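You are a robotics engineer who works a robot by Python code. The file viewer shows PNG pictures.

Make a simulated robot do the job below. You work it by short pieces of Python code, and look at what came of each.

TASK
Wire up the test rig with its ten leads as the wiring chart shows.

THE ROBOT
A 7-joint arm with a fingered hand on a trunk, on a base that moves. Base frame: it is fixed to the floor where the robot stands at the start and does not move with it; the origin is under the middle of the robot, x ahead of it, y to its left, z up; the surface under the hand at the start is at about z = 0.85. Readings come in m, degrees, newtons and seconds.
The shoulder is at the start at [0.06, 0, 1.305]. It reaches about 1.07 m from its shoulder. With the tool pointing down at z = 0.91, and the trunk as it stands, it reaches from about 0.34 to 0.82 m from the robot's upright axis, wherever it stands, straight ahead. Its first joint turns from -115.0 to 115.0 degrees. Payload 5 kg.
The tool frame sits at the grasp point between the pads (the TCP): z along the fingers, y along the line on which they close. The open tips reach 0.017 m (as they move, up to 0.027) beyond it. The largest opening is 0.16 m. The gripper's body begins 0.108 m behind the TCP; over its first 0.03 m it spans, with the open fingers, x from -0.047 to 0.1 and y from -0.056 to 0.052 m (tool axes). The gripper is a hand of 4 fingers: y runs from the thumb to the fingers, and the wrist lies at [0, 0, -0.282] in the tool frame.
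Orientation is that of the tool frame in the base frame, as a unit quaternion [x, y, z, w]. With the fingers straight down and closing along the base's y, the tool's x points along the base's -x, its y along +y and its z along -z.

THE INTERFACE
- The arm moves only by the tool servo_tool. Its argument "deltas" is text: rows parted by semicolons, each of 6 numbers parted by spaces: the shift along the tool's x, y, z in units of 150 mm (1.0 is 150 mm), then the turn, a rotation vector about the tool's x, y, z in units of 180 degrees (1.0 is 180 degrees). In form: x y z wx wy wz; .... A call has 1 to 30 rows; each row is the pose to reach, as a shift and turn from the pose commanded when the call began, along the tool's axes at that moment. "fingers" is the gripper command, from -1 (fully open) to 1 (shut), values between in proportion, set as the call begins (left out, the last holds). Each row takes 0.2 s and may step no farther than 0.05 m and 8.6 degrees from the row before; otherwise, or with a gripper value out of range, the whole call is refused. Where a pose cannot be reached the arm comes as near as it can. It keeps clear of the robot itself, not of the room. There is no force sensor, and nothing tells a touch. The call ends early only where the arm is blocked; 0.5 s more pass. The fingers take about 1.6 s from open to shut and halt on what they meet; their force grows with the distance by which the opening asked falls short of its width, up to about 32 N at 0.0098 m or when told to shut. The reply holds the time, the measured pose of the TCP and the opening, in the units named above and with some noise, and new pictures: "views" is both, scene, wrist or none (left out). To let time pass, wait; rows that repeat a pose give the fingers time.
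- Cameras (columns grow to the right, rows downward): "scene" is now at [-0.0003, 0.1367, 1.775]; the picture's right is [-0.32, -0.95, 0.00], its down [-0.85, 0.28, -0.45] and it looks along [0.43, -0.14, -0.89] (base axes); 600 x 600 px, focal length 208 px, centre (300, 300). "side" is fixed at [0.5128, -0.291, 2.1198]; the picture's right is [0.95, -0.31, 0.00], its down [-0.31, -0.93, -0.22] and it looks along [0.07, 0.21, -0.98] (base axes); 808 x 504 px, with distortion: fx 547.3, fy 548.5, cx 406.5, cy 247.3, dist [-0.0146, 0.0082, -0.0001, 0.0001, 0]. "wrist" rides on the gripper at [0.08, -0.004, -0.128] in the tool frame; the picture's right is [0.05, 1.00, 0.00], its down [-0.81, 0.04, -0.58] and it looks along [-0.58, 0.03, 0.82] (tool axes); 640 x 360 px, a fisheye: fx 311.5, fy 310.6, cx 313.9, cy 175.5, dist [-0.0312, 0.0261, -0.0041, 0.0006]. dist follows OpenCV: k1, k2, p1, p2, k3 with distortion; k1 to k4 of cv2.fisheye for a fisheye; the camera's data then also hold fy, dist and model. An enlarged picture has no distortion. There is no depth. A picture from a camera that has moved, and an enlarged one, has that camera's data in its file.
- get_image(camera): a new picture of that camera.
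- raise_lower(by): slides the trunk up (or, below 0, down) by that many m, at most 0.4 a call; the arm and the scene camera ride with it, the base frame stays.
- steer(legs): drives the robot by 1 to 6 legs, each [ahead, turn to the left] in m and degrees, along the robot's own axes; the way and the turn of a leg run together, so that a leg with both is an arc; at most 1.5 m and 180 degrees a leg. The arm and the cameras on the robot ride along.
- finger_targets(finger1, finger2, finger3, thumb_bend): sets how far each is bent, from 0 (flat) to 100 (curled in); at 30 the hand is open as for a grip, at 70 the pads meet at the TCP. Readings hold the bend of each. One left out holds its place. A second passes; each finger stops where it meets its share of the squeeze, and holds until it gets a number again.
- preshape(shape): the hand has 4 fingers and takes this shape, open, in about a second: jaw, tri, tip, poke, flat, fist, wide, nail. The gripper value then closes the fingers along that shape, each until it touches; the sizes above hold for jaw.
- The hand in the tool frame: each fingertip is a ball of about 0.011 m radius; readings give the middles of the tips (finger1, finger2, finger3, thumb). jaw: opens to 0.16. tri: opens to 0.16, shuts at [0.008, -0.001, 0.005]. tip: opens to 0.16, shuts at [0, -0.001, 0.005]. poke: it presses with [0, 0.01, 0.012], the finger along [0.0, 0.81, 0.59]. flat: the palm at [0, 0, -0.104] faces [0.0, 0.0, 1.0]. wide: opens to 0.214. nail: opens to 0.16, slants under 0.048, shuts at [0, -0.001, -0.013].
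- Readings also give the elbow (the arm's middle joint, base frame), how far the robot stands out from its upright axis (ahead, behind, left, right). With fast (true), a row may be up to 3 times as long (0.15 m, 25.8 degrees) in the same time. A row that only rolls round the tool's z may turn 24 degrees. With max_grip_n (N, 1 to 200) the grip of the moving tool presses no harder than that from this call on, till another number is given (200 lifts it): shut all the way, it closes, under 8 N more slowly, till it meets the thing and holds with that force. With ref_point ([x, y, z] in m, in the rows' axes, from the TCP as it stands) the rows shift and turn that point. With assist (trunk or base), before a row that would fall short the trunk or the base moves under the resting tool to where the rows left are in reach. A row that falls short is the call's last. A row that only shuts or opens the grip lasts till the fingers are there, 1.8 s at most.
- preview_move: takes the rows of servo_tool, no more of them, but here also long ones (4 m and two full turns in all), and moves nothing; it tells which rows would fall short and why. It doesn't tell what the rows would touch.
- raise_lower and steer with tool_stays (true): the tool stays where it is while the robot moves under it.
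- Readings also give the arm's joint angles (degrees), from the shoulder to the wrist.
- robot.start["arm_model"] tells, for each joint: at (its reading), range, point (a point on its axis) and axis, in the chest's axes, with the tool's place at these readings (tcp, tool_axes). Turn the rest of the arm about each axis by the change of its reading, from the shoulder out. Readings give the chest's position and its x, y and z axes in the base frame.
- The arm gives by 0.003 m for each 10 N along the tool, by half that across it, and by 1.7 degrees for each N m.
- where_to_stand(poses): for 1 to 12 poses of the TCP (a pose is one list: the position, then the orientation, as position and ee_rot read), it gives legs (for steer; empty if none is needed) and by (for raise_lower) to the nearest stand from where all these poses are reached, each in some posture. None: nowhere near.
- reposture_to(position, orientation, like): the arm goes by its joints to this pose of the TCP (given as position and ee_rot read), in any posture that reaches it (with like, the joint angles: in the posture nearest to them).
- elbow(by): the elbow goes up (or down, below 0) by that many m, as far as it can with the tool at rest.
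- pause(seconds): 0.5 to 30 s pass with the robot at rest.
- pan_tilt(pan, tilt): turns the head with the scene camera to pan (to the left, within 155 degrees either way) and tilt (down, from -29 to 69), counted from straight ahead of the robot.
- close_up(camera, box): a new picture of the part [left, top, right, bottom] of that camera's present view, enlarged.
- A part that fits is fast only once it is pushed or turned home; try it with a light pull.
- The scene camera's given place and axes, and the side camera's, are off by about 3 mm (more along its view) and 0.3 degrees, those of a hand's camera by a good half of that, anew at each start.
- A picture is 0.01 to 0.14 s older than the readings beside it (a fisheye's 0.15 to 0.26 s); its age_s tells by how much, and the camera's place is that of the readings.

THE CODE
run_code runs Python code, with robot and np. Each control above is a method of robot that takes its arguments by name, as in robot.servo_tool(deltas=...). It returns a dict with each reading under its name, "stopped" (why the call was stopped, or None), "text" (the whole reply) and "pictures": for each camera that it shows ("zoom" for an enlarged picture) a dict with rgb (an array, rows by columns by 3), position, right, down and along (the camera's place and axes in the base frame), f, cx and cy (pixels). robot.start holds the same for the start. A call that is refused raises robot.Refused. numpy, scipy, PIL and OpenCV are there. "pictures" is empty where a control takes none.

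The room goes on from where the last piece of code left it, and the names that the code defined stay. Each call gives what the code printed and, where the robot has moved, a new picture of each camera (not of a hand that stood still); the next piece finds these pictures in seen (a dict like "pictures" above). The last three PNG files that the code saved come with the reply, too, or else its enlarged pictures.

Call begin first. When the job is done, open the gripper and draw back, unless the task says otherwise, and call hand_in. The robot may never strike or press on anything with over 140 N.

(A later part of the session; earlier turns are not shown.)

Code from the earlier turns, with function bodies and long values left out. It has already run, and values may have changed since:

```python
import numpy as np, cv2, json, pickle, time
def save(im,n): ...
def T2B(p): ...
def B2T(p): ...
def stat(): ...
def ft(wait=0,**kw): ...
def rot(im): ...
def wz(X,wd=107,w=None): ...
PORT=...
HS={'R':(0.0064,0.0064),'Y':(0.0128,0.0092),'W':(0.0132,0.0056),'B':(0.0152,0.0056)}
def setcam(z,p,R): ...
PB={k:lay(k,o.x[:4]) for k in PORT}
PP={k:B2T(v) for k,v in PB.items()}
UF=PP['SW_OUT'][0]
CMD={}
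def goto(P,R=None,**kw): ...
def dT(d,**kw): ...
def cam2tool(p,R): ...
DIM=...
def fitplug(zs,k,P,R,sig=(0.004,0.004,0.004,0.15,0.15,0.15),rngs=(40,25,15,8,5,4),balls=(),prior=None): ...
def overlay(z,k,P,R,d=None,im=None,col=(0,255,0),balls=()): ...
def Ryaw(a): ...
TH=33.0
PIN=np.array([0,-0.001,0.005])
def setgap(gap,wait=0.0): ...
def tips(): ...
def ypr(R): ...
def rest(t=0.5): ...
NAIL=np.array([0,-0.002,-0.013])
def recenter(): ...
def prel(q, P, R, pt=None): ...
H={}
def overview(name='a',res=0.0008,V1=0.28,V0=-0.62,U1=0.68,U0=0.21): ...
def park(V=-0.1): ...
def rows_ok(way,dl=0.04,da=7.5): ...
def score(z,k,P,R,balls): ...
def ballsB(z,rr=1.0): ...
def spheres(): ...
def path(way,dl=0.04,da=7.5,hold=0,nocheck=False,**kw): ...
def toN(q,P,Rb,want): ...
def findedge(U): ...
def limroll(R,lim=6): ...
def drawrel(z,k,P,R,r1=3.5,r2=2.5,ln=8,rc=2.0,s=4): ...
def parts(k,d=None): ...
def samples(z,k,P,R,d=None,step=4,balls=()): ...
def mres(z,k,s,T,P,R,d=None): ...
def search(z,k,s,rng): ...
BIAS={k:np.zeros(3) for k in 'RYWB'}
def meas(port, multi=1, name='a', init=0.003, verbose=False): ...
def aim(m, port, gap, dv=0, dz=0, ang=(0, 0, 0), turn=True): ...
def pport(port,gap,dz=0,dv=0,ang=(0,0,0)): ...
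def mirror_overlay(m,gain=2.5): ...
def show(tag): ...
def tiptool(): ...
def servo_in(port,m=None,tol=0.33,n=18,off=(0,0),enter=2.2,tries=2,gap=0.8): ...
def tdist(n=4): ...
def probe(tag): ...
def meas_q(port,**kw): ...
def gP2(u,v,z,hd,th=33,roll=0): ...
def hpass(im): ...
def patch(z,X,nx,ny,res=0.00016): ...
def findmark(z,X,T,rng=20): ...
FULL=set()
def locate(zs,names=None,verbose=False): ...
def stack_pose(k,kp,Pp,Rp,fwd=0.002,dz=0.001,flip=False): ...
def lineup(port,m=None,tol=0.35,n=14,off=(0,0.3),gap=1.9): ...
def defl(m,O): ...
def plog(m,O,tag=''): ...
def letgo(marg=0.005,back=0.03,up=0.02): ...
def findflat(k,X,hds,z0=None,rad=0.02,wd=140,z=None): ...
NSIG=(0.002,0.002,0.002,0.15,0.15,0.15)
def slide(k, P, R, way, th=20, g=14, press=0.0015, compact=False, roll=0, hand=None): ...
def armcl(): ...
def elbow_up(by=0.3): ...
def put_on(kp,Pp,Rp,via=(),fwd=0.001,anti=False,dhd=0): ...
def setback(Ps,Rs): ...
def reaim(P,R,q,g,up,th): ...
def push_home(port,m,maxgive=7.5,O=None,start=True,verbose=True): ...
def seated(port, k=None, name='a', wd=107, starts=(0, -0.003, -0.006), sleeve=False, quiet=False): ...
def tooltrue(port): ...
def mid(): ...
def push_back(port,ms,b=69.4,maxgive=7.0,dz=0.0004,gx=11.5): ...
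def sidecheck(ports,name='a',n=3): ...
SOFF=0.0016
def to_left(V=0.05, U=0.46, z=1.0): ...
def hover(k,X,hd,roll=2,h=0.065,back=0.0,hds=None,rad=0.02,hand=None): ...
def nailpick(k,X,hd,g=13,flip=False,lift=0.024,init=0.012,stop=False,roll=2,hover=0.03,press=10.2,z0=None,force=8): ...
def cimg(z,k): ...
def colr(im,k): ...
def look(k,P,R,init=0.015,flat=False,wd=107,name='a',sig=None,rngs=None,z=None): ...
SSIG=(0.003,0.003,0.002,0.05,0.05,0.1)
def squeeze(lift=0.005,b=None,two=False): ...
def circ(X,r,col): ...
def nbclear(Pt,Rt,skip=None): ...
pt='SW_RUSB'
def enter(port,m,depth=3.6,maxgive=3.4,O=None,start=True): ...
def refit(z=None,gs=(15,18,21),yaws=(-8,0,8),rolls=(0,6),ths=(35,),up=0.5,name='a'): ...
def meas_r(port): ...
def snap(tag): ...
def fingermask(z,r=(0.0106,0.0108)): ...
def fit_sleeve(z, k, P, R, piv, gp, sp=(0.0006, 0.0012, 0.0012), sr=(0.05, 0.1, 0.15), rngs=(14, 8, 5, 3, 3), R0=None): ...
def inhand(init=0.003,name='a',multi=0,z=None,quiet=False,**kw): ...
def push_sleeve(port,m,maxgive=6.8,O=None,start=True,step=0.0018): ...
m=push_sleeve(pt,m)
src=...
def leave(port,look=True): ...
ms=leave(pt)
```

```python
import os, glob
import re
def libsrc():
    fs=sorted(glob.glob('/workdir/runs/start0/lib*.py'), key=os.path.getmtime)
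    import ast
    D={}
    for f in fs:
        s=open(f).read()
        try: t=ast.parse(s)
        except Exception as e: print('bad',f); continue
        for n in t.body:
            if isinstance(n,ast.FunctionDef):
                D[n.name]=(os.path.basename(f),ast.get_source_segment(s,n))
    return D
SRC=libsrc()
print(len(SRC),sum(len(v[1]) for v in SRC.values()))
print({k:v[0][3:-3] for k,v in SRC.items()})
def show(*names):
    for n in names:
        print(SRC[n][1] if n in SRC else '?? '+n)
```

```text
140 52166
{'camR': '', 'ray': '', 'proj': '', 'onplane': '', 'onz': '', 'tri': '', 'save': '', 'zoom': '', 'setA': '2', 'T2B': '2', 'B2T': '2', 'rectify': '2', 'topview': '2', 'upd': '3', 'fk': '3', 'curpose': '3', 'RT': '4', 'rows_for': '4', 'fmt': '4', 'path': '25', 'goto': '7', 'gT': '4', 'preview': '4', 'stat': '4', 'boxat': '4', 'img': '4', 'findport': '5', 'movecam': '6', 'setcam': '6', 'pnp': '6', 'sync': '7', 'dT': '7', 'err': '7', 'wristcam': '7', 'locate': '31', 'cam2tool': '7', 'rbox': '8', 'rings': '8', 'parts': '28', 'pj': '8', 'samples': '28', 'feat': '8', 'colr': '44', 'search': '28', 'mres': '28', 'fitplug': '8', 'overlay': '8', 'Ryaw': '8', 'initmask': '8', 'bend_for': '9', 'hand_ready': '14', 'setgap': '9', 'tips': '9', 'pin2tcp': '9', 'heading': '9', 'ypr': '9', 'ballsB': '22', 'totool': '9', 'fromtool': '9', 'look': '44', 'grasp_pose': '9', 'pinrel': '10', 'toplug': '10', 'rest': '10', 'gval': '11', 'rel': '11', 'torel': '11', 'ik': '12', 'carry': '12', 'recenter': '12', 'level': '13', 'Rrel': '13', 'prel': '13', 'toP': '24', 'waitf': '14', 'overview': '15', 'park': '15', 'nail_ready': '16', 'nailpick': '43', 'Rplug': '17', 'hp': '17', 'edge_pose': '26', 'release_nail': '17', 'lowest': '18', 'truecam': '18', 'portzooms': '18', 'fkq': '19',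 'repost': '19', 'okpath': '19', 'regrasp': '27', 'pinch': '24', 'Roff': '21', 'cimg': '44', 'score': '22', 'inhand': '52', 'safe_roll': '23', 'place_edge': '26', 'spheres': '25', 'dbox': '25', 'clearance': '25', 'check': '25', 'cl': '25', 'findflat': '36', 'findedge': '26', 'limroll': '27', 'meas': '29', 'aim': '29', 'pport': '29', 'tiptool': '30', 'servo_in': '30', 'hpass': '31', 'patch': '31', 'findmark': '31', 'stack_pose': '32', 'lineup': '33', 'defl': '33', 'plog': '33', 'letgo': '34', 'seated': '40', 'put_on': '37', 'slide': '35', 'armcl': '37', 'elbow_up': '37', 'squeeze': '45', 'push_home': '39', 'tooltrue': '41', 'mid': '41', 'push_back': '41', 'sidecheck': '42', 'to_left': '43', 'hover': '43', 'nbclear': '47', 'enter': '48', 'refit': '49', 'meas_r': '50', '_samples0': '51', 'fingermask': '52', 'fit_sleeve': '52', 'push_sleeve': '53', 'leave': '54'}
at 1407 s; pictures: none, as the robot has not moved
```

```python
show('seated','push_back','tooltrue','mid','sidecheck','leave','push_sleeve','letgo','lineup')
```

```text
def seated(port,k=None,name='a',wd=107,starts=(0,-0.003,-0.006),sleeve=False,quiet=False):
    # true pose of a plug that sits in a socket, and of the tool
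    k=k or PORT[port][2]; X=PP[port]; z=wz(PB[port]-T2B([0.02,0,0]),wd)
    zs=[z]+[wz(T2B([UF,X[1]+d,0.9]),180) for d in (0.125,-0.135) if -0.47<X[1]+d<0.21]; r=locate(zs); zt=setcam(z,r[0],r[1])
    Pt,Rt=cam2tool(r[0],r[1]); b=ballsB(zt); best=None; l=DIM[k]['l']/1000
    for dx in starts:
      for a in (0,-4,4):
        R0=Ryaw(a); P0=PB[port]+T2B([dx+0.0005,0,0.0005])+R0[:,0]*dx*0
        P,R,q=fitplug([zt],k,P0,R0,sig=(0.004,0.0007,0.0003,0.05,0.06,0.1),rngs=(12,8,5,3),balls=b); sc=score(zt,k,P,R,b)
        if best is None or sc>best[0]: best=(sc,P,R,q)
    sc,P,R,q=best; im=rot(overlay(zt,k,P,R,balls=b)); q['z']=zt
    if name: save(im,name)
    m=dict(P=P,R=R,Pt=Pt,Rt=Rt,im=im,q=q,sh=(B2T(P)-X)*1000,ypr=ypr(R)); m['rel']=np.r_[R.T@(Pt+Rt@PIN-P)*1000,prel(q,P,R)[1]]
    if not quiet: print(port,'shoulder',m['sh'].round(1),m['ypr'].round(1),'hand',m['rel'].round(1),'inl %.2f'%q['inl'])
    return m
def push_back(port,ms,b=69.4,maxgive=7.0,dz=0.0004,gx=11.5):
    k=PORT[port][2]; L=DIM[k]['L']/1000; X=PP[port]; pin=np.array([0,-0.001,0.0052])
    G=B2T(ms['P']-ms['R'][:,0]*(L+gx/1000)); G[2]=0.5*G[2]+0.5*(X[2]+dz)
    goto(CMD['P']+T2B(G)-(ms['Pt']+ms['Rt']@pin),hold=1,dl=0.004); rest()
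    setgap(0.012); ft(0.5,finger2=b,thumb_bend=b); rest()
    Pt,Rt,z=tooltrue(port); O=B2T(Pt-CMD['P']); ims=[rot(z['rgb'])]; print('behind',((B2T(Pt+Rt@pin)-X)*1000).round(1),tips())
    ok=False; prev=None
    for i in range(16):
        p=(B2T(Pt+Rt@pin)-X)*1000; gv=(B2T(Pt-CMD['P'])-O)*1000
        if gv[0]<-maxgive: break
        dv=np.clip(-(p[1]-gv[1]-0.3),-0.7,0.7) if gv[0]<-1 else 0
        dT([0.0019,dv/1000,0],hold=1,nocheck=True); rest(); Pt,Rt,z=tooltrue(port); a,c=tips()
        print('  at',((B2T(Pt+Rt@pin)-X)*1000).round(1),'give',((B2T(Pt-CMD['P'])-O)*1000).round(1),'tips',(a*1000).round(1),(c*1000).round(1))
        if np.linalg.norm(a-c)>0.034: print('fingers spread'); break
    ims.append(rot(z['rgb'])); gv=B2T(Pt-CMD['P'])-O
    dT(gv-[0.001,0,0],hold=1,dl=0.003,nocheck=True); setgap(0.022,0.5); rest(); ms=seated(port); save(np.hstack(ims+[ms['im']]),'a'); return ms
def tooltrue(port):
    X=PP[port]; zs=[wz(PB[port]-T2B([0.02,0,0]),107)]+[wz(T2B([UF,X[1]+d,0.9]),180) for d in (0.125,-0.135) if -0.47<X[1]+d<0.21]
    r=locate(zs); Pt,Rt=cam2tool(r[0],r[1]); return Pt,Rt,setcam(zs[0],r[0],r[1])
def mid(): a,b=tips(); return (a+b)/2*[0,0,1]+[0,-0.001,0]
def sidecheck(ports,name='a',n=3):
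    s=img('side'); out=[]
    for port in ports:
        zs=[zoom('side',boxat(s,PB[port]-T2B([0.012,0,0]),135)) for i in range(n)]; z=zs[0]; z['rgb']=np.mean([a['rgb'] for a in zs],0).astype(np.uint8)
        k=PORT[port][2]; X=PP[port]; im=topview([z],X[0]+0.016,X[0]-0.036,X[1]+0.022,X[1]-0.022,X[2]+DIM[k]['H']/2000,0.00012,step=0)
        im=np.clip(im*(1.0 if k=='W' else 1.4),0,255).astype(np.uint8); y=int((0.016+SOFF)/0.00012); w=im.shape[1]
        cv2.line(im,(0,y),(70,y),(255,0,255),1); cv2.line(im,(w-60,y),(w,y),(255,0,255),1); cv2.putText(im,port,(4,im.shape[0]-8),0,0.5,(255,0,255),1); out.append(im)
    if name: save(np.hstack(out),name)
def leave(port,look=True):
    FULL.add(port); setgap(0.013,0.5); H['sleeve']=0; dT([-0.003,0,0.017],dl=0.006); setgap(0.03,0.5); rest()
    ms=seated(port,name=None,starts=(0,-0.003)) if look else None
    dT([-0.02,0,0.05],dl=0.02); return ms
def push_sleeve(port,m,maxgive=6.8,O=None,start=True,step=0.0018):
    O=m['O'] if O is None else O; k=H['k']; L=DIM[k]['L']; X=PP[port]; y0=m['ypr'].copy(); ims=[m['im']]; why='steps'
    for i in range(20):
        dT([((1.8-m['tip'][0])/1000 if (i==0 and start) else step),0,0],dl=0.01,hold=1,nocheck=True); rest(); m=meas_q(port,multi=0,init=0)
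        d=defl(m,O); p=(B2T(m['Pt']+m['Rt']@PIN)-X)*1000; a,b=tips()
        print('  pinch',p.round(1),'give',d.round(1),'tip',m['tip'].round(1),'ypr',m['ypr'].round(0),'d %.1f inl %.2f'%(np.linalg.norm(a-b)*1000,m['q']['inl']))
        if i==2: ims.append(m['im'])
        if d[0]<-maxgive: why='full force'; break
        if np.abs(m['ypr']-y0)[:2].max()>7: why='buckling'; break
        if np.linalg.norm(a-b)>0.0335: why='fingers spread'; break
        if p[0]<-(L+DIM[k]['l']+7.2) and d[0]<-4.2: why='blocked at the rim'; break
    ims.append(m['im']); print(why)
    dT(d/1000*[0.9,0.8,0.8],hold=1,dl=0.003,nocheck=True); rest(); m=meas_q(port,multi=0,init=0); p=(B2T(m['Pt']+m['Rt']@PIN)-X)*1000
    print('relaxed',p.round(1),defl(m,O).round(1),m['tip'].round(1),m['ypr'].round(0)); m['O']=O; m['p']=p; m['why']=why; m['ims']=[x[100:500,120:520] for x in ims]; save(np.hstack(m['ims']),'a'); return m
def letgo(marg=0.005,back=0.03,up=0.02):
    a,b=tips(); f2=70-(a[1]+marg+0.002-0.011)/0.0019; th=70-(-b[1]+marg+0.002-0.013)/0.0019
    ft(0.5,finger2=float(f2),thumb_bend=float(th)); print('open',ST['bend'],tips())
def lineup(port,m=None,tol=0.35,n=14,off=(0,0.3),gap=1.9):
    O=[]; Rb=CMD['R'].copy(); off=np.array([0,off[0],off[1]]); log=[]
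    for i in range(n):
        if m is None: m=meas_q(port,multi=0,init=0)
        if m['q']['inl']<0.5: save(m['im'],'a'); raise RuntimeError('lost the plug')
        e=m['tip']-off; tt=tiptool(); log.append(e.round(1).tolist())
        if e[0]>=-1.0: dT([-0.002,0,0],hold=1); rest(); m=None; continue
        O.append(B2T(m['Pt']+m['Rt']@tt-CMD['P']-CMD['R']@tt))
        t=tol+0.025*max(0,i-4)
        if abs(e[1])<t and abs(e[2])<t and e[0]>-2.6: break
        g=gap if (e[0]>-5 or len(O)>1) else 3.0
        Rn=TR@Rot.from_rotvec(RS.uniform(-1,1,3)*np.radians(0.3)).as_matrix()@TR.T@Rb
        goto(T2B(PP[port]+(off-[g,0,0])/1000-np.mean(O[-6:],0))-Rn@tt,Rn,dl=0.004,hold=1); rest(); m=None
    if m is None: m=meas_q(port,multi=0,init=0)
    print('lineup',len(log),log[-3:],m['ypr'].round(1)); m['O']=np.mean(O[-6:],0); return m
at 1407 s; pictures: none, as the robot has not moved
```

```python
show('meas','aim','pport','locate','defl','plog','meas_r','refit','nbclear','toP','prel','gP2')
```

```text
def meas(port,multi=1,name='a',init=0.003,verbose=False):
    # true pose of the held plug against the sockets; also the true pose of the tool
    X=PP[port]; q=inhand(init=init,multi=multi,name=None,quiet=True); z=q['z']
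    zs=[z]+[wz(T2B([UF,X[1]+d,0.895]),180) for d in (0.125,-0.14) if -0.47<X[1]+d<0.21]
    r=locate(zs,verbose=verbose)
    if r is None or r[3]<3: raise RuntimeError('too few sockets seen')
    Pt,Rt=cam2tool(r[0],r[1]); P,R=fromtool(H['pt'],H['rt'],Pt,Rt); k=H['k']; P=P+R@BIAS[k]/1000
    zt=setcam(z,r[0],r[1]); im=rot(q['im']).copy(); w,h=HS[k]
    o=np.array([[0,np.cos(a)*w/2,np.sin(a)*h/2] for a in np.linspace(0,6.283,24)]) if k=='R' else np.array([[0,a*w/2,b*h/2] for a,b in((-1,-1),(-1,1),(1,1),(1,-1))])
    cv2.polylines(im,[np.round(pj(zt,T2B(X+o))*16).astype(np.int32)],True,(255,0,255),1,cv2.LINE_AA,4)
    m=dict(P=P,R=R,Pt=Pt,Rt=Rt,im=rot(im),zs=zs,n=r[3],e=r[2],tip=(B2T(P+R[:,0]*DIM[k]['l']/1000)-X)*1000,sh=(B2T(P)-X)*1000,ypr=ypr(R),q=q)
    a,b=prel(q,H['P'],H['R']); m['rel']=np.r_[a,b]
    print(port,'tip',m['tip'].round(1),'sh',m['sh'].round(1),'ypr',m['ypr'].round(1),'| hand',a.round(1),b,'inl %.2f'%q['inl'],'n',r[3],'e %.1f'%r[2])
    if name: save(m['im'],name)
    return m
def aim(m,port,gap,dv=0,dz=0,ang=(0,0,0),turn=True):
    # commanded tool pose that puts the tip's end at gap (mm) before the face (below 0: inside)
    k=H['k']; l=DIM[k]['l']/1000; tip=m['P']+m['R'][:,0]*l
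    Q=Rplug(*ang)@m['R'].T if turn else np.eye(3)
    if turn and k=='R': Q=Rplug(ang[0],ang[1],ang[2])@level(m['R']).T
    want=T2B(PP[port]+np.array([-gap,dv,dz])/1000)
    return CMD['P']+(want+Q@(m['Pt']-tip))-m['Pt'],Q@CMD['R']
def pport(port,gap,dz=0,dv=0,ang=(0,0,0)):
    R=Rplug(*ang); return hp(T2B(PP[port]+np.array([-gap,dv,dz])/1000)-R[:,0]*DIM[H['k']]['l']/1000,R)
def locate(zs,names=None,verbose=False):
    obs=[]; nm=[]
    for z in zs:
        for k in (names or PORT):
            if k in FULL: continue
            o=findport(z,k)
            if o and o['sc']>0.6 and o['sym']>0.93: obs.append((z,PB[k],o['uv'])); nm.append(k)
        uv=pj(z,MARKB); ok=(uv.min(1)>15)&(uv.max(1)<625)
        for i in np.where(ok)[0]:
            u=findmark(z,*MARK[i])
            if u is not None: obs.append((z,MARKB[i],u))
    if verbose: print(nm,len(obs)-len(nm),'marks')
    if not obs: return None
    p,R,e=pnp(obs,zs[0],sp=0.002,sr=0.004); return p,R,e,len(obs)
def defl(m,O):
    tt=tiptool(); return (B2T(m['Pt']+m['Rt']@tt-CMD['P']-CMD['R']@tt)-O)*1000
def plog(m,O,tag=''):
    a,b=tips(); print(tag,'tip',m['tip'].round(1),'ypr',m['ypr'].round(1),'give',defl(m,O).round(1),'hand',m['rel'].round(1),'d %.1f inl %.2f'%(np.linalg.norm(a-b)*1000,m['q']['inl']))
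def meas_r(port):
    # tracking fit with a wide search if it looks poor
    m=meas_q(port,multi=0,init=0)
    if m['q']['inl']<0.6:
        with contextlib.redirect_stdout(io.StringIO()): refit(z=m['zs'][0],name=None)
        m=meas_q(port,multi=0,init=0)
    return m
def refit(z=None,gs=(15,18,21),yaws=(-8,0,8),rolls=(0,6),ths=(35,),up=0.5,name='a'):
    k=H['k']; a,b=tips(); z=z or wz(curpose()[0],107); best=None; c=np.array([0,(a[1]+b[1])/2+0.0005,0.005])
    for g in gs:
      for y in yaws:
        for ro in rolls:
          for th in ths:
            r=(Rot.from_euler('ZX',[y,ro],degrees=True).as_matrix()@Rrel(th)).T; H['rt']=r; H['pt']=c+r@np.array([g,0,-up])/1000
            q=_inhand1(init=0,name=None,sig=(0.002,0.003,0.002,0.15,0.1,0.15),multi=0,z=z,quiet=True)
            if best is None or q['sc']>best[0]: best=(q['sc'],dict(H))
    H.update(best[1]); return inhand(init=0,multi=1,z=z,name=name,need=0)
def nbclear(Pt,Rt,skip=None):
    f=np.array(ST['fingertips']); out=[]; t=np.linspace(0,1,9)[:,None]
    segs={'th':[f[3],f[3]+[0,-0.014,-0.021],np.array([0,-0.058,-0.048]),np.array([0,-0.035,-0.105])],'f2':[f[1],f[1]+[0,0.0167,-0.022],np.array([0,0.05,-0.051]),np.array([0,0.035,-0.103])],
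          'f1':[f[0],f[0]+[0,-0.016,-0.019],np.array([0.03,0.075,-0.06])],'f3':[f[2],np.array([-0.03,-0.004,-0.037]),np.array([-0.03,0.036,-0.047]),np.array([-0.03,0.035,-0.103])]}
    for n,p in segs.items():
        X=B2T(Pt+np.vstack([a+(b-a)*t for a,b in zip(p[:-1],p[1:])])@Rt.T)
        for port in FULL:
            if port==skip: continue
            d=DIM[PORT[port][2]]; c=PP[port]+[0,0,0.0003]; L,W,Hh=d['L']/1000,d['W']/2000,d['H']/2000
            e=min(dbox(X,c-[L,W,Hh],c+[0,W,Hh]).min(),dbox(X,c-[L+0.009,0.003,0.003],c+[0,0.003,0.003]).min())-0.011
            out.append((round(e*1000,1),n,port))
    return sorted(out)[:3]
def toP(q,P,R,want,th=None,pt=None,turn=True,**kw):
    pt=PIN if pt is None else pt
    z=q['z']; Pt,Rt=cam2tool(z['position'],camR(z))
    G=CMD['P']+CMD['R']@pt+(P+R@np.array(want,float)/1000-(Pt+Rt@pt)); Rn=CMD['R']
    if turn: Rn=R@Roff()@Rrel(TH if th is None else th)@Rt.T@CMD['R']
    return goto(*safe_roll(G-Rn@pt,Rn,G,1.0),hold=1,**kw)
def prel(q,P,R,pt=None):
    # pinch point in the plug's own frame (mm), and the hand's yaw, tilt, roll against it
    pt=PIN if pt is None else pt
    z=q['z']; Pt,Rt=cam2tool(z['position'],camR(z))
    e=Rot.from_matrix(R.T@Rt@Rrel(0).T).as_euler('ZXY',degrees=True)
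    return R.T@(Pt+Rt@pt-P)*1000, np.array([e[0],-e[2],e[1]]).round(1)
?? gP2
at 1407 s; pictures: none, as the robot has not moved
```

```python
show('inhand','fit_sleeve','fingermask','regrasp','limroll','pinch','put_on','stack_pose','reaim')
```

```text
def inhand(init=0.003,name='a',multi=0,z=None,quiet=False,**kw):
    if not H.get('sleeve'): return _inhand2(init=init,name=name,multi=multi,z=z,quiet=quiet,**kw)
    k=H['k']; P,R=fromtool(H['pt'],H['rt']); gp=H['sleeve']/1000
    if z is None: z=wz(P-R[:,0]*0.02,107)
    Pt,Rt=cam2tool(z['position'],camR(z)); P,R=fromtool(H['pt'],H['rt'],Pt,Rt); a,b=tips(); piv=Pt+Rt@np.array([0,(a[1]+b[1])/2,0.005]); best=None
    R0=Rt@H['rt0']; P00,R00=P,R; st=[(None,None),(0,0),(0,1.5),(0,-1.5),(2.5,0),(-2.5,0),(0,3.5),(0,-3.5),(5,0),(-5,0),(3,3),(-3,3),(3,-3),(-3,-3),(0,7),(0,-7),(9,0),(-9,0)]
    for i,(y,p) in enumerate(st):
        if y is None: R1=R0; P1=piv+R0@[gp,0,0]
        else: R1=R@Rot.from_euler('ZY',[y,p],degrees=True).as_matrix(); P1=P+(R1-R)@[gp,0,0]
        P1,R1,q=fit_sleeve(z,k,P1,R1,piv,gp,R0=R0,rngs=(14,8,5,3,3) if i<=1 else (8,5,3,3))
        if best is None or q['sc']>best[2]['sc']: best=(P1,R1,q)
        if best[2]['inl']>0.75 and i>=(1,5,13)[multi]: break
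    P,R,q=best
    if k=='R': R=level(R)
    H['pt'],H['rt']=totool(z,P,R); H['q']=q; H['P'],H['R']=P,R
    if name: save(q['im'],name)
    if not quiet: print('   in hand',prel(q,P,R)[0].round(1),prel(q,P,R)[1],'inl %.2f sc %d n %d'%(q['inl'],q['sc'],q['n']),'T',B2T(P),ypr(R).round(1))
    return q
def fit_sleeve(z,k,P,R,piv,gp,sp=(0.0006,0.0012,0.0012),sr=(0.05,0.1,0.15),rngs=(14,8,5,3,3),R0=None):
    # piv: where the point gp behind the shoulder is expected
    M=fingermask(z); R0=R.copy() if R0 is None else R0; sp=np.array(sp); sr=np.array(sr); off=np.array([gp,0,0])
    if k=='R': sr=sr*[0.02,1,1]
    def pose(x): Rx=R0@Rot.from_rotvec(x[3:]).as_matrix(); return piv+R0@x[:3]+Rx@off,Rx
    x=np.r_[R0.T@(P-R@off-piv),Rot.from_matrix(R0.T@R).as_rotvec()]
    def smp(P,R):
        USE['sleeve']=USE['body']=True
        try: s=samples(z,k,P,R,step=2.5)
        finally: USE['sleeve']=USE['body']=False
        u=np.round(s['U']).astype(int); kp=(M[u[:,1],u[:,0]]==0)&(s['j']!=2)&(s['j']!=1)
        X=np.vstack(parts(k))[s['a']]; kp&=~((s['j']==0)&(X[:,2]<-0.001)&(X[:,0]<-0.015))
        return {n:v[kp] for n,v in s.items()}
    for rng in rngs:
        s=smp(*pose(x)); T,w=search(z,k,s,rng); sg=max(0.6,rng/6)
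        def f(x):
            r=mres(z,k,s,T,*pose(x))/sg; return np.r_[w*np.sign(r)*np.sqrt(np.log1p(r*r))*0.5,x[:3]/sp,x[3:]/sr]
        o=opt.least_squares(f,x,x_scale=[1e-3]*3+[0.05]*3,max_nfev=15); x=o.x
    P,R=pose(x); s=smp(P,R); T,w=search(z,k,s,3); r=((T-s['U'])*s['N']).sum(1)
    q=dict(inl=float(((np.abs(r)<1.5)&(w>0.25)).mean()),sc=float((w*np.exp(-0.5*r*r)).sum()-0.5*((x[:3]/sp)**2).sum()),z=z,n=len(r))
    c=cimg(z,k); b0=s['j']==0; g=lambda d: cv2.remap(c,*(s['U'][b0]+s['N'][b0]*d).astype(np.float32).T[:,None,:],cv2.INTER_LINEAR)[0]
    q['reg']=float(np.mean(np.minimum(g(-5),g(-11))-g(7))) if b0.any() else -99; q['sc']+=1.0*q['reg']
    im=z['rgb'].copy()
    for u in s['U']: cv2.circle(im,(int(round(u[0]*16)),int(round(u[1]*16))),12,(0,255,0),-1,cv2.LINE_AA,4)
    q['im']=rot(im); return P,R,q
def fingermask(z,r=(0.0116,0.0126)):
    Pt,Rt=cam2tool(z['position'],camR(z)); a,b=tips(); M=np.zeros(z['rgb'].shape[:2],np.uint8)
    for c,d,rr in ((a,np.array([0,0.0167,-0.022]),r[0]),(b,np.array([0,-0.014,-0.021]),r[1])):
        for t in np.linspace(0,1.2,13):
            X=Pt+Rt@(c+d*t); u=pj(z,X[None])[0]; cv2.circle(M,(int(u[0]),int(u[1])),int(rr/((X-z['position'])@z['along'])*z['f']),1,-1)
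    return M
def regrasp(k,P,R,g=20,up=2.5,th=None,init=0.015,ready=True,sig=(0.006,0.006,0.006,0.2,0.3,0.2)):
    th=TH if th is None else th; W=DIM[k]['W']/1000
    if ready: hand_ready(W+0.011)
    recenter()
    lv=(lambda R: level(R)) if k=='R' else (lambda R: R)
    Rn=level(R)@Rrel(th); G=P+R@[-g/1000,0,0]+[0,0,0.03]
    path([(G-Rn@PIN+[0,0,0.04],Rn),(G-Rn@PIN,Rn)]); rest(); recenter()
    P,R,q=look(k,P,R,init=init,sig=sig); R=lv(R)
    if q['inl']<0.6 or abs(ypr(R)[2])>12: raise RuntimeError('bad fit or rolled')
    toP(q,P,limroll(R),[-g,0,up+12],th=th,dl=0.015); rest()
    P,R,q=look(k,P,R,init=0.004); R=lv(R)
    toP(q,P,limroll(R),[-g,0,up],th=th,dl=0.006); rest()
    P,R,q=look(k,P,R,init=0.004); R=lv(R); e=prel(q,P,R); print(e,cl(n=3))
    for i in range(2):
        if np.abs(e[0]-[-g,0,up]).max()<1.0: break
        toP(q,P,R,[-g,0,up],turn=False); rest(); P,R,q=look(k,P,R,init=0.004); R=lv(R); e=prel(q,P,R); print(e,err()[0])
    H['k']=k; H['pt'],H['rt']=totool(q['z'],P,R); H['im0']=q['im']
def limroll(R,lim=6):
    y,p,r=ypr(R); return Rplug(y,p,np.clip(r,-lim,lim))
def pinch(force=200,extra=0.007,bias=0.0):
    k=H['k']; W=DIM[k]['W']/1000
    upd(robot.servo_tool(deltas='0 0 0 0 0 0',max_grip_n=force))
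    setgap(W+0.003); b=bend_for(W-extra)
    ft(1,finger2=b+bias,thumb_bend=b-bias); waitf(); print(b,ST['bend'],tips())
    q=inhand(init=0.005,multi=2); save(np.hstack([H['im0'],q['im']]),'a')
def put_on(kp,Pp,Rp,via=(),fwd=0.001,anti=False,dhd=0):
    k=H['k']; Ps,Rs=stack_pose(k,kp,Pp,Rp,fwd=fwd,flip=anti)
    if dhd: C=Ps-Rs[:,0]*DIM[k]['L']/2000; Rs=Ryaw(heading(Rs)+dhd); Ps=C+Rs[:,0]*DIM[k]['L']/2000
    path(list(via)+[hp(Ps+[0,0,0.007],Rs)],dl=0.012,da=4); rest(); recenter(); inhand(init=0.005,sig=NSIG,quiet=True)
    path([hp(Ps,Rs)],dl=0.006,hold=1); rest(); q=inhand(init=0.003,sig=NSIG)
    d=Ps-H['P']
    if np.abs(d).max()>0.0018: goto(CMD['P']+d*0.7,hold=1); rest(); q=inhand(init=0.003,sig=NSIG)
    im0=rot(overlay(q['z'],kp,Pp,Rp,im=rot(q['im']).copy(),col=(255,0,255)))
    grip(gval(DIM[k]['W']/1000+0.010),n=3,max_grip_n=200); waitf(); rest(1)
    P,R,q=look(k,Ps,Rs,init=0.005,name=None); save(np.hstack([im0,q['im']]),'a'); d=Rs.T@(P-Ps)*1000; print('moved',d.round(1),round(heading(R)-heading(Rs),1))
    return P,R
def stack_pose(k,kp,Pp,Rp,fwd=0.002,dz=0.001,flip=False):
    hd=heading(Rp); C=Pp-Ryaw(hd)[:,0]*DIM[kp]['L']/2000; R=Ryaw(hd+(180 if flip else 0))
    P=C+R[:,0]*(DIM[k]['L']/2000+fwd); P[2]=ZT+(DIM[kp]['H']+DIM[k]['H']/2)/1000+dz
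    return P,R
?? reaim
at 1407 s; pictures: none, as the robot has not moved
```

```python
show('nail_ready','nailpick','hover','to_left','findflat','release_nail','hand_ready','park','overview','hp','Rplug','look')
```

```text
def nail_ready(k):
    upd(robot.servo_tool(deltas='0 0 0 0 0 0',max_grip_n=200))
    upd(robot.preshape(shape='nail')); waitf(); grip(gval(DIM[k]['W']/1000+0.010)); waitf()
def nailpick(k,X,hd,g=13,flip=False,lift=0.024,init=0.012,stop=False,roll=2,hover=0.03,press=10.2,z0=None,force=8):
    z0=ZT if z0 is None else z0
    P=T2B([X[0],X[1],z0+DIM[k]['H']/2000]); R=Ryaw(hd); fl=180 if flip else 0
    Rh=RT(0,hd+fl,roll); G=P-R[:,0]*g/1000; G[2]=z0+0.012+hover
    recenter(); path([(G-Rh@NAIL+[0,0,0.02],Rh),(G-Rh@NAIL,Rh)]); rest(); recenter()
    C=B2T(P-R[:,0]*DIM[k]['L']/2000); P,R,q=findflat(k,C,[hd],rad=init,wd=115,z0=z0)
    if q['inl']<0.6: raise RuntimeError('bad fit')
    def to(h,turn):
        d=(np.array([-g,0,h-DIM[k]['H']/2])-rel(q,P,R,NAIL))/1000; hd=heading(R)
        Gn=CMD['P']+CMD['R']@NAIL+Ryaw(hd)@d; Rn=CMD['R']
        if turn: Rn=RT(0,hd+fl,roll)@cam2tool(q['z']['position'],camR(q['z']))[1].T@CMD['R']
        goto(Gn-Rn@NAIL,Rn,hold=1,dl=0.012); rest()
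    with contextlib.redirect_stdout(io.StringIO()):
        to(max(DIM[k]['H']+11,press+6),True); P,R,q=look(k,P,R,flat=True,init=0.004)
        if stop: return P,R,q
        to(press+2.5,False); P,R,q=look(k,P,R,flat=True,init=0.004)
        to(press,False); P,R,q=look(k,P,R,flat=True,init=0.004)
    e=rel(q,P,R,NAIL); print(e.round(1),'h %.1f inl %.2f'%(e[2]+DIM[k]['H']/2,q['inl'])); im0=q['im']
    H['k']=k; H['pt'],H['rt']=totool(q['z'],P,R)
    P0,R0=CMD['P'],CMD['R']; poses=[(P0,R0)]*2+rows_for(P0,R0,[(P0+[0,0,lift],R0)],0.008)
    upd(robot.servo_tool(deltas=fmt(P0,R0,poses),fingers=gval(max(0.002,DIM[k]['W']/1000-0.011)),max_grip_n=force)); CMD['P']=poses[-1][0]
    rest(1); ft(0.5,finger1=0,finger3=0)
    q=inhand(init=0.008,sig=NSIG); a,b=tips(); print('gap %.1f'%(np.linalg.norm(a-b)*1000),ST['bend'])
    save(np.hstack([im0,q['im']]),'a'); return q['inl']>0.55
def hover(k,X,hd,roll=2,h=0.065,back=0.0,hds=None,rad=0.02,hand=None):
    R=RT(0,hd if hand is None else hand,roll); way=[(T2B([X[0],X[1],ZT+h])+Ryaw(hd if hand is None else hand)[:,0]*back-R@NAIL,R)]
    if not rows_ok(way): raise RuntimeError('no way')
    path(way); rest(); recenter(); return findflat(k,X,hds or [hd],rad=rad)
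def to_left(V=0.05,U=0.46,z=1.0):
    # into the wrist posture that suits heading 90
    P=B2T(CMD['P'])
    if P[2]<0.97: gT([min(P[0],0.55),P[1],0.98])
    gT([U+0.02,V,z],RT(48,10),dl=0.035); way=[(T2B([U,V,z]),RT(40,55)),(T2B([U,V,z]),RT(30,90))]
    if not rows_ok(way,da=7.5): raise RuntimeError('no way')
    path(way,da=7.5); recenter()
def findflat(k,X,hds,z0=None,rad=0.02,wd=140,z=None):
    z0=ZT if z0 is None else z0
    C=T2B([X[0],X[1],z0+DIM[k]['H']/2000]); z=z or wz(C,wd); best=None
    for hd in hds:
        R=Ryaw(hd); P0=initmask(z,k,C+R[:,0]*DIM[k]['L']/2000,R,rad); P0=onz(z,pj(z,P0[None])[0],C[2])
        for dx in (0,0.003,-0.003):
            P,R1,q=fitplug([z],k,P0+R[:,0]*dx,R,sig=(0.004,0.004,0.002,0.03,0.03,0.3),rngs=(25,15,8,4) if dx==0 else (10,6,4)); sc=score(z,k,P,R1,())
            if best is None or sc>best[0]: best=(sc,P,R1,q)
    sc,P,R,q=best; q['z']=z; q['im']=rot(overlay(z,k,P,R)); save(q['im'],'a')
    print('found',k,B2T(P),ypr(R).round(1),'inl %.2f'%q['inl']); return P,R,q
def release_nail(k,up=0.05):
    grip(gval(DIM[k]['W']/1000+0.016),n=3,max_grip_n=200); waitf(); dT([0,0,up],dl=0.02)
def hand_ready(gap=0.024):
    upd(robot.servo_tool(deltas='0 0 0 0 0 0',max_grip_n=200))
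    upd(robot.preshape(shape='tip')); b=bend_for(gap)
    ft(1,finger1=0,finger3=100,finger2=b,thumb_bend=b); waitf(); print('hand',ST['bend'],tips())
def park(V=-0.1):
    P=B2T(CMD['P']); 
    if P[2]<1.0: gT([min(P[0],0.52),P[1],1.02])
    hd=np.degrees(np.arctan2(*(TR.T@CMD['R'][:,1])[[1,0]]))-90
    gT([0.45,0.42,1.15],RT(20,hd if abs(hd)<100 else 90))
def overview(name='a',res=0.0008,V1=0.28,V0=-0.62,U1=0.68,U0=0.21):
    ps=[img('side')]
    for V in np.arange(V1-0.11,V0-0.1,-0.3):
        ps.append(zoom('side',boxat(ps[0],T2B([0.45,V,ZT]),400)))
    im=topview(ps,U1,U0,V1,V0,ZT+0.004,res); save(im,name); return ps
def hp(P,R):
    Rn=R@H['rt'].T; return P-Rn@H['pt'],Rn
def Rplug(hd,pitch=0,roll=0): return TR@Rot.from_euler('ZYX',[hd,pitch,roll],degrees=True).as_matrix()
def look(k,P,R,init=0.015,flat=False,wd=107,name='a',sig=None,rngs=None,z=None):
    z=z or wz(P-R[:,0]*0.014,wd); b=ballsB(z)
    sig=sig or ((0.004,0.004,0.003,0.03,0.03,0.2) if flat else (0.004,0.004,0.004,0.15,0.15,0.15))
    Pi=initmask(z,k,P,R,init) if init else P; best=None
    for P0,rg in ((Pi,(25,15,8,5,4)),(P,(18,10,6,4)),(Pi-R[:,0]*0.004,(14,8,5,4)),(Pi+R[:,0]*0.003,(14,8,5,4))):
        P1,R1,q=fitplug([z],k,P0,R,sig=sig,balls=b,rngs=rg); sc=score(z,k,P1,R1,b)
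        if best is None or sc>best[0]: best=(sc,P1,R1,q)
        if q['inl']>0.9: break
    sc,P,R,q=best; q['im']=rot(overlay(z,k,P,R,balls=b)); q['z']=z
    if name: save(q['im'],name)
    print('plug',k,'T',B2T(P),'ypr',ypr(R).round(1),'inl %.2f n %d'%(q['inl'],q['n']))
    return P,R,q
at 1407 s; pictures: none, as the robot has not moved
```

```python
import inspect
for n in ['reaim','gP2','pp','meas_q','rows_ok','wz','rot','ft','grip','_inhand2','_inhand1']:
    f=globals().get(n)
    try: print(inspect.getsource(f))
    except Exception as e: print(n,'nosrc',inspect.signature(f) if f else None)
show('path','goto','dT','gT','rest','recenter','RT','Rrel','setgap','bend_for','tips','Roff','safe_roll','squeeze','armcl','elbow_up','cl','okpath')
```

```text
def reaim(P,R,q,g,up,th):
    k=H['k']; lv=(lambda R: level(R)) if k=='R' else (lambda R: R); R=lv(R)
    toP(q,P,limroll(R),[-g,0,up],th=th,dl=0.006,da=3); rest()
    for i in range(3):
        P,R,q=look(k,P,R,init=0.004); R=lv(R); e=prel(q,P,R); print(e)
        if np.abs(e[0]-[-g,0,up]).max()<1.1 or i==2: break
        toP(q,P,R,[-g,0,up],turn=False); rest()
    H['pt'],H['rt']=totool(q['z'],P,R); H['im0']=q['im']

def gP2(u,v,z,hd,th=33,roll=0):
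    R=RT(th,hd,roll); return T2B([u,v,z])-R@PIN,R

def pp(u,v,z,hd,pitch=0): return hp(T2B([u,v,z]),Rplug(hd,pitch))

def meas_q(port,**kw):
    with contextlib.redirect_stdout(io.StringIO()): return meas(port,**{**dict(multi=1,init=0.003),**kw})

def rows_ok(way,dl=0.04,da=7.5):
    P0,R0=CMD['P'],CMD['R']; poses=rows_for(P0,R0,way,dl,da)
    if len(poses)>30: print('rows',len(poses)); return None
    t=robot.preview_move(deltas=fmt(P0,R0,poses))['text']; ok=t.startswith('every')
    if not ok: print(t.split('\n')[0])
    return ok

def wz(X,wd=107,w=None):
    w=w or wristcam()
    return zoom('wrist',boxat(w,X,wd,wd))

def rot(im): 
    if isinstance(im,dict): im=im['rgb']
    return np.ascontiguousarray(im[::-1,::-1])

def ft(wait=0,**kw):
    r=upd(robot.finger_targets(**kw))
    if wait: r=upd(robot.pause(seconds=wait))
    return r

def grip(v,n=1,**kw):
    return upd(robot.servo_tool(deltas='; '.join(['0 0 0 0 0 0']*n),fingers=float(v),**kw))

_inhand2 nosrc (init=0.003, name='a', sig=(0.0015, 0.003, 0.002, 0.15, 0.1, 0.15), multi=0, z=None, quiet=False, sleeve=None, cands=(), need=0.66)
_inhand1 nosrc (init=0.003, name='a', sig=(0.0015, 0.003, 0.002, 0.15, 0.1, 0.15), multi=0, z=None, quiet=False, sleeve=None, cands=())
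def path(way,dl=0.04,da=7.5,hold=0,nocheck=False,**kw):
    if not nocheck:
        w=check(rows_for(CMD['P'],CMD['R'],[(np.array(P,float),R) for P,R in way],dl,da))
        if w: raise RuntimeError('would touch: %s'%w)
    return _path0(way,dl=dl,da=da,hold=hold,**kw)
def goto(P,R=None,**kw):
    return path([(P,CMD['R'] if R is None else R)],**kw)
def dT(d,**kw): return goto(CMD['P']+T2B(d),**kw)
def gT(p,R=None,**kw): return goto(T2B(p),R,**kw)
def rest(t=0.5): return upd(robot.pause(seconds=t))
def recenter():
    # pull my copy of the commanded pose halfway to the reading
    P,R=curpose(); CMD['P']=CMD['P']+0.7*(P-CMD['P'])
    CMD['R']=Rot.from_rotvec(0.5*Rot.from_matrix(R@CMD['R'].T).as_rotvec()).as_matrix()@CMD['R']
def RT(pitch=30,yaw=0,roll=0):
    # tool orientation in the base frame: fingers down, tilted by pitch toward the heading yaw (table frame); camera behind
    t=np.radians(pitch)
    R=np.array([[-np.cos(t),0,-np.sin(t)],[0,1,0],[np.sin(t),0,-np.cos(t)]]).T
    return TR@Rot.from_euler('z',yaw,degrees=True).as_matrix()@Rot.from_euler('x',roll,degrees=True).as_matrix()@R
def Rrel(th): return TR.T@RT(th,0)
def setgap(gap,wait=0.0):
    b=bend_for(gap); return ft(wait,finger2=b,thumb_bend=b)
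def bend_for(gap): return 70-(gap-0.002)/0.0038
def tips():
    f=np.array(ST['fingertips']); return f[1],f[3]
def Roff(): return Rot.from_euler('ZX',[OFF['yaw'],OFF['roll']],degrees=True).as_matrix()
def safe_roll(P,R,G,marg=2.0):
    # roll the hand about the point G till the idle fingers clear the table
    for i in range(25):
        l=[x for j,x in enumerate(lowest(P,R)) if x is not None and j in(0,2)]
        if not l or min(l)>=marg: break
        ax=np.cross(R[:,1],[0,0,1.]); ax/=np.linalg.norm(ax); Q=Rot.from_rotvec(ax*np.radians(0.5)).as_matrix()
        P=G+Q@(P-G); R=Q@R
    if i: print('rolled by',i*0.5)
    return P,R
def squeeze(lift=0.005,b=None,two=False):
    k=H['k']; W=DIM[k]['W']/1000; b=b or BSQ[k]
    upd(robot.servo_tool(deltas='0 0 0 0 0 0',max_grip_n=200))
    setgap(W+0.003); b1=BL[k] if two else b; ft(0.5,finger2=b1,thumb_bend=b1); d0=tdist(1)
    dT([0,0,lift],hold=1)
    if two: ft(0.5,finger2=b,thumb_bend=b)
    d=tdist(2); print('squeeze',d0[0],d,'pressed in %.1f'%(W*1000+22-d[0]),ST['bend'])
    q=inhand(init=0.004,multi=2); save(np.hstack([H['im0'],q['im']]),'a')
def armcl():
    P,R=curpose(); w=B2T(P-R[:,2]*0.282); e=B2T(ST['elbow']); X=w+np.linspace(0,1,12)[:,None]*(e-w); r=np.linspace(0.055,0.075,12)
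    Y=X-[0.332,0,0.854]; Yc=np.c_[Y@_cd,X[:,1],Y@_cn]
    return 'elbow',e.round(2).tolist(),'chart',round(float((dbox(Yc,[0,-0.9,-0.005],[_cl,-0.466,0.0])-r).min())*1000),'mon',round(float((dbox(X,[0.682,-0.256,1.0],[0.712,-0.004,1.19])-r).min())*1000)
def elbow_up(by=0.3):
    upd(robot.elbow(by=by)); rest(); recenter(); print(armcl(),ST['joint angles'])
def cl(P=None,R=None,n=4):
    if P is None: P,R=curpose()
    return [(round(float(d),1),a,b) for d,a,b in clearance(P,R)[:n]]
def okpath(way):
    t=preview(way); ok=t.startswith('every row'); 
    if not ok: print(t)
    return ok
at 1407 s; pictures: none, as the robot has not moved
```

```python
overview('b'); sidecheck(['SW_RUSB','SW_RVIDEO','RPC_VIDEO'],'a'); stat(); print(PIN,NAIL,TH,SSIG,NSIG,BIAS,HS,DIM,SOFF)
```

```text
T pos [0.4506 0.4207 1.1476] z [ 0.3448  0.007  -0.9386] y [-0.0255  0.9997 -0.0019] w 0.1451 bend [0.0, 62.0, 100.0, 62.0] q [-63.8, 38.2, -13.8, 86.3, -23.9, 51.4, -45.3] t 1407.1
[ 0.    -0.001  0.005] [ 0.    -0.002 -0.013] 33.0 (0.003, 0.003, 0.002, 0.05, 0.05, 0.1) (0.002, 0.002, 0.002, 0.15, 0.15, 0.15) {'R': array([0., 0., 0.]), 'Y': array([0., 0., 0.]), 'W': array([0., 0., 0.]), 'B': array([0., 0., 0.])} {'R': (0.0064, 0.0064), 'Y': (0.0128, 0.0092), 'W': (0.0132, 0.0056), 'B': (0.0152, 0.0056)} {'Y': {'L': 24, 'W': 14.95, 'H': 12.85, 'l': 13, 'w': 11.8, 'h': 8.0, 'r': 1.5, 'c': 1.8, 'cl': 1.8}, 'B': {'L': 26.9, 'W': 19.85, 'H': 10.85, 'l': 9, 'w': 14.1, 'h': 4.3, 'r': 1.5, 'c': 1.0, 'cl': 1.7}, 'W': {'L': 26, 'W': 16, 'H': 8.87, 'l': 8.7, 'w': 12.1, 'h': 4.5, 'r': 1.5, 'c': 0.9, 'cl': 1.6}, 'R': {'L': 27.9, 'W': 11.95, 'H': 11.95, 'l': 9, 'w': 5.2, 'h': 5.2}} 0.0016
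at 1407 s; pictures: b.png, a.png
```

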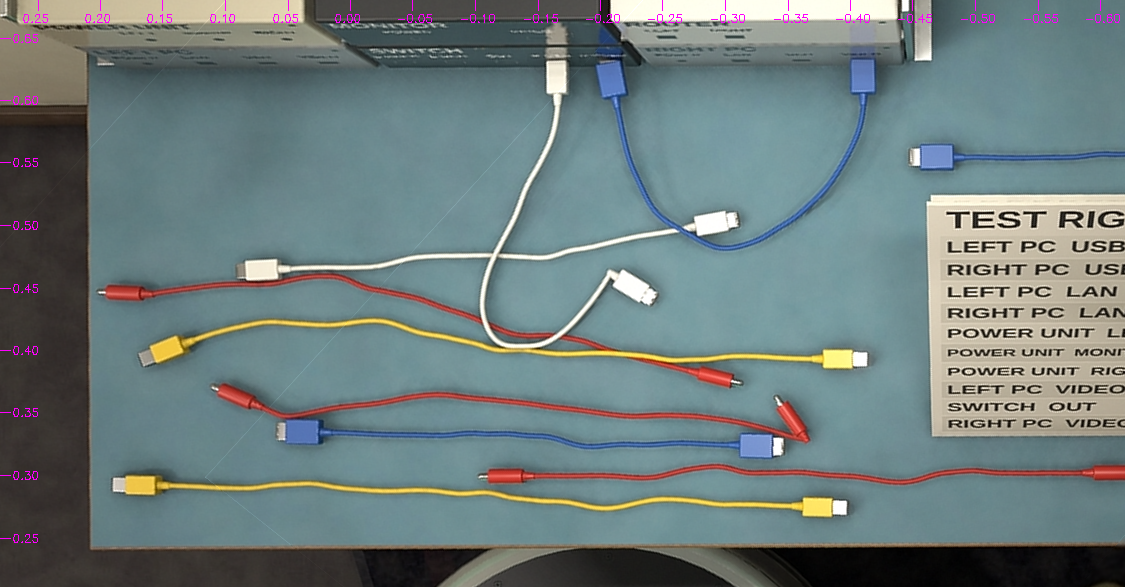

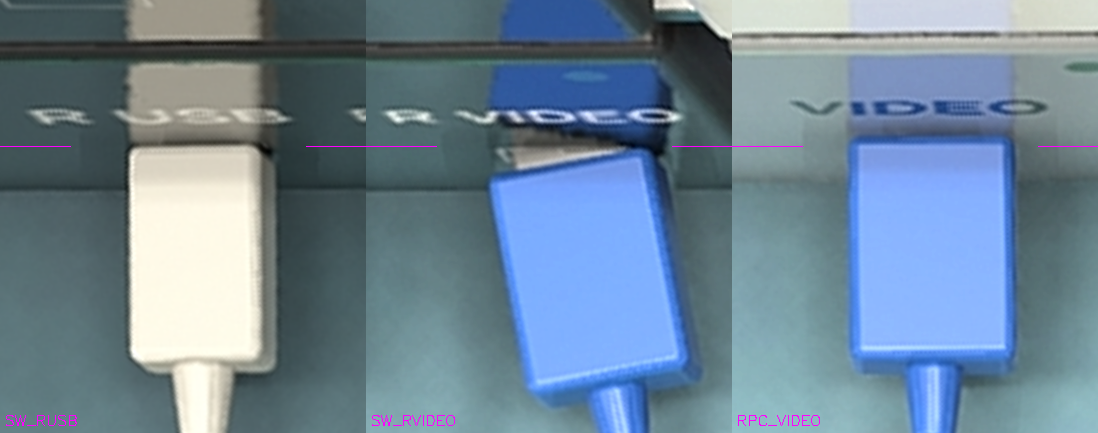

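```python
open('lib55.py','w').write('''
def seated(port,k=None,name='a',wd=107,starts=(0,-0.003,-0.006),sleeve=False,quiet=False,yaws=(0,-4,4)):
    # true pose of a plug that sits in a socket, and of the tool
    k=k or PORT[port][2]; X=PP[port]; z=wz(PB[port]-T2B([0.02,0,0]),wd)
    zs=[z]+[wz(T2B([UF,X[1]+d,0.9]),180) for d in (0.125,-0.135) if -0.47<X[1]+d<0.21]; r=locate(zs); zt=setcam(z,r[0],r[1])
    Pt,Rt=cam2tool(r[0],r[1]); b=ballsB(zt); best=None; l=DIM[k]['l']/1000
    for dx in starts:
      for a in yaws:
        R0=Ryaw(a); P0=PB[port]+T2B([dx+0.0005,0,0.0005])
        P,R,q=fitplug([zt],k,P0,R0,sig=(0.004,0.0007,0.0003,0.05,0.06,0.1),rngs=(12,8,5,3),balls=b); sc=score(zt,k,P,R,b)
        if best is None or sc>best[0]: best=(sc,P,R,q)
    sc,P,R,q=best; im=rot(overlay(zt,k,P,R,balls=b)); q['z']=zt
    if name: save(im,name)
    m=dict(P=P,R=R,Pt=Pt,Rt=Rt,im=im,q=q,sh=(B2T(P)-X)*1000,ypr=ypr(R)); m['rel']=np.r_[R.T@(Pt+Rt@PIN-P)*1000,prel(q,P,R)[1]]
    if not quiet: print(port,'shoulder',m['sh'].round(1),m['ypr'].round(1),'hand',m['rel'].round(1),'inl %.2f'%q['inl'])
    return m
''')
exec(open('lib55.py').read())
pt='SW_RVIDEO'; X=PP[pt]
setgap(0.022,0.5)
way=[gP2(0.50,0.0,1.05,0,36),gP2(UF-0.06,X[1]-0.006,0.96,0,36),gP2(UF-0.040,X[1]-0.0065,X[2]+0.02,0,36)]
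print(rows_ok(way))
path(way); rest(); recenter(); stat(); print(armcl())
ms=seated(pt,yaws=(10,6,13),starts=(-0.002,0))
```

```text
True
T pos [ 0.5851 -0.2152  0.8987] z [ 0.586   0.001  -0.8103] y [-0.0011  1.      0.0005] w 0.1402 bend [0.0, 64.0, 100.0, 64.0] q [-15.4, 64.4, -36.1, 113.6, -29.5, -49.6, -24.8] t 1413.5
('elbow', [0.34, -0.01, 1.45], 'chart', 204, 'mon', 207)
SW_RVIDEO shoulder [-3.9 -0.8  1.2] [ 9.9 -1.2  0.6] hand [-36.2   1.2  19.4  -9.7  35.1  -0.8] inl 1.00
at 1413 s; pictures: scene, wrist, side, a.png
```

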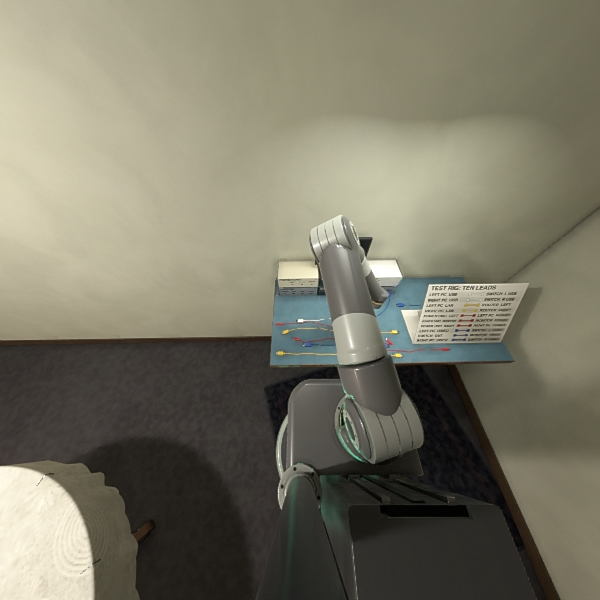

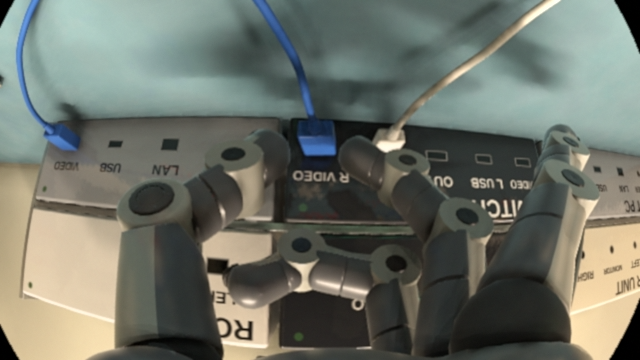

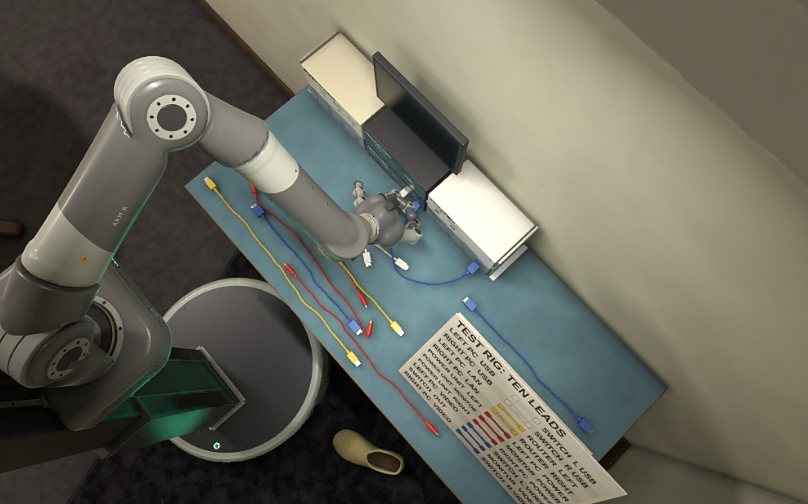

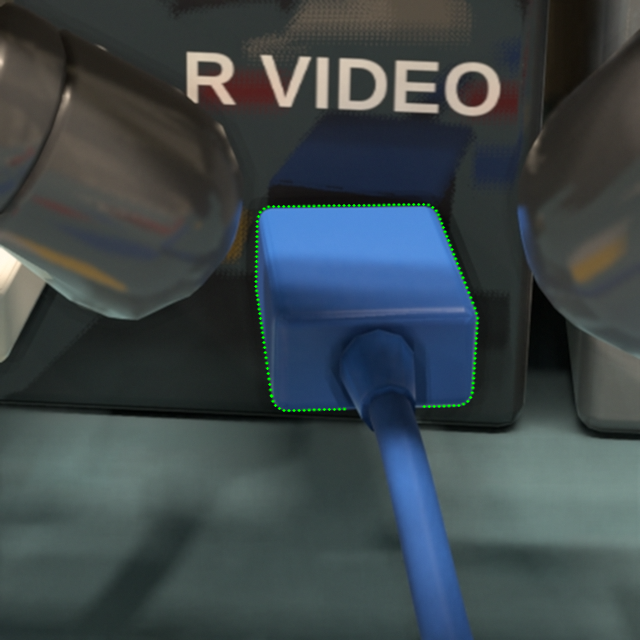

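```python
k='B'; L=DIM[k]['L']/1000; pin=np.array([0,-0.001,0.0052])
G=B2T(ms['P']-ms['R'][:,0]*(L+0.0115)); G[2]=0.5*G[2]+0.5*(X[2]+0.0004)
print((G-X)*1000)
goto(CMD['P']+T2B(G)-(ms['Pt']+ms['Rt']@pin),hold=1,dl=0.004); rest()
setgap(0.012); ft(0.5,finger2=69.4,thumb_bend=69.4); rest()
Pt,Rt,z=tooltrue(pt); O=B2T(Pt-CMD['P']); ims=[rot(z['rgb'])]; print('behind',((B2T(Pt+Rt@pin)-X)*1000).round(1),tips())
for d in ([0.0012,0.0022,0],[0.0008,0.0022,0],[0.0008,0.002,0]):
    dT(d,hold=1,nocheck=True); rest(); Pt,Rt,z=tooltrue(pt); a,c=tips()
    print('  at',((B2T(Pt+Rt@pin)-X)*1000).round(1),'give',((B2T(Pt-CMD['P'])-O)*1000).round(1),'tips',(a*1000).round(1),(c*1000).round(1))
ims.append(rot(z['rgb'])); save(np.hstack(ims),'a')
```

```text
[-41.7393  -7.452    0.3999]
behind [-41.6  -6.3   2. ] (array([-0.0001,  0.0114,  0.008 ]), array([-0.0002, -0.0166,  0.0036]))
  at [-40.4  -4.9   1.8] give [-0.  -0.8 -0.2] tips [ 0.4 12.8  5.7] [ -0.2 -16.6   3.6]
  at [-39.4  -2.9   1.8] give [ 0.2 -1.  -0.1] tips [ 0.1 13.6  6.5] [ -0.5 -15.5   3.6]
  at [-38.6  -1.2   1.2] give [ 0.2 -1.3 -0.8] tips [-0.2 11.5  6.3] [ -0.6 -13.8   4.2]
at 1423 s; pictures: scene, wrist, side, a.png
```

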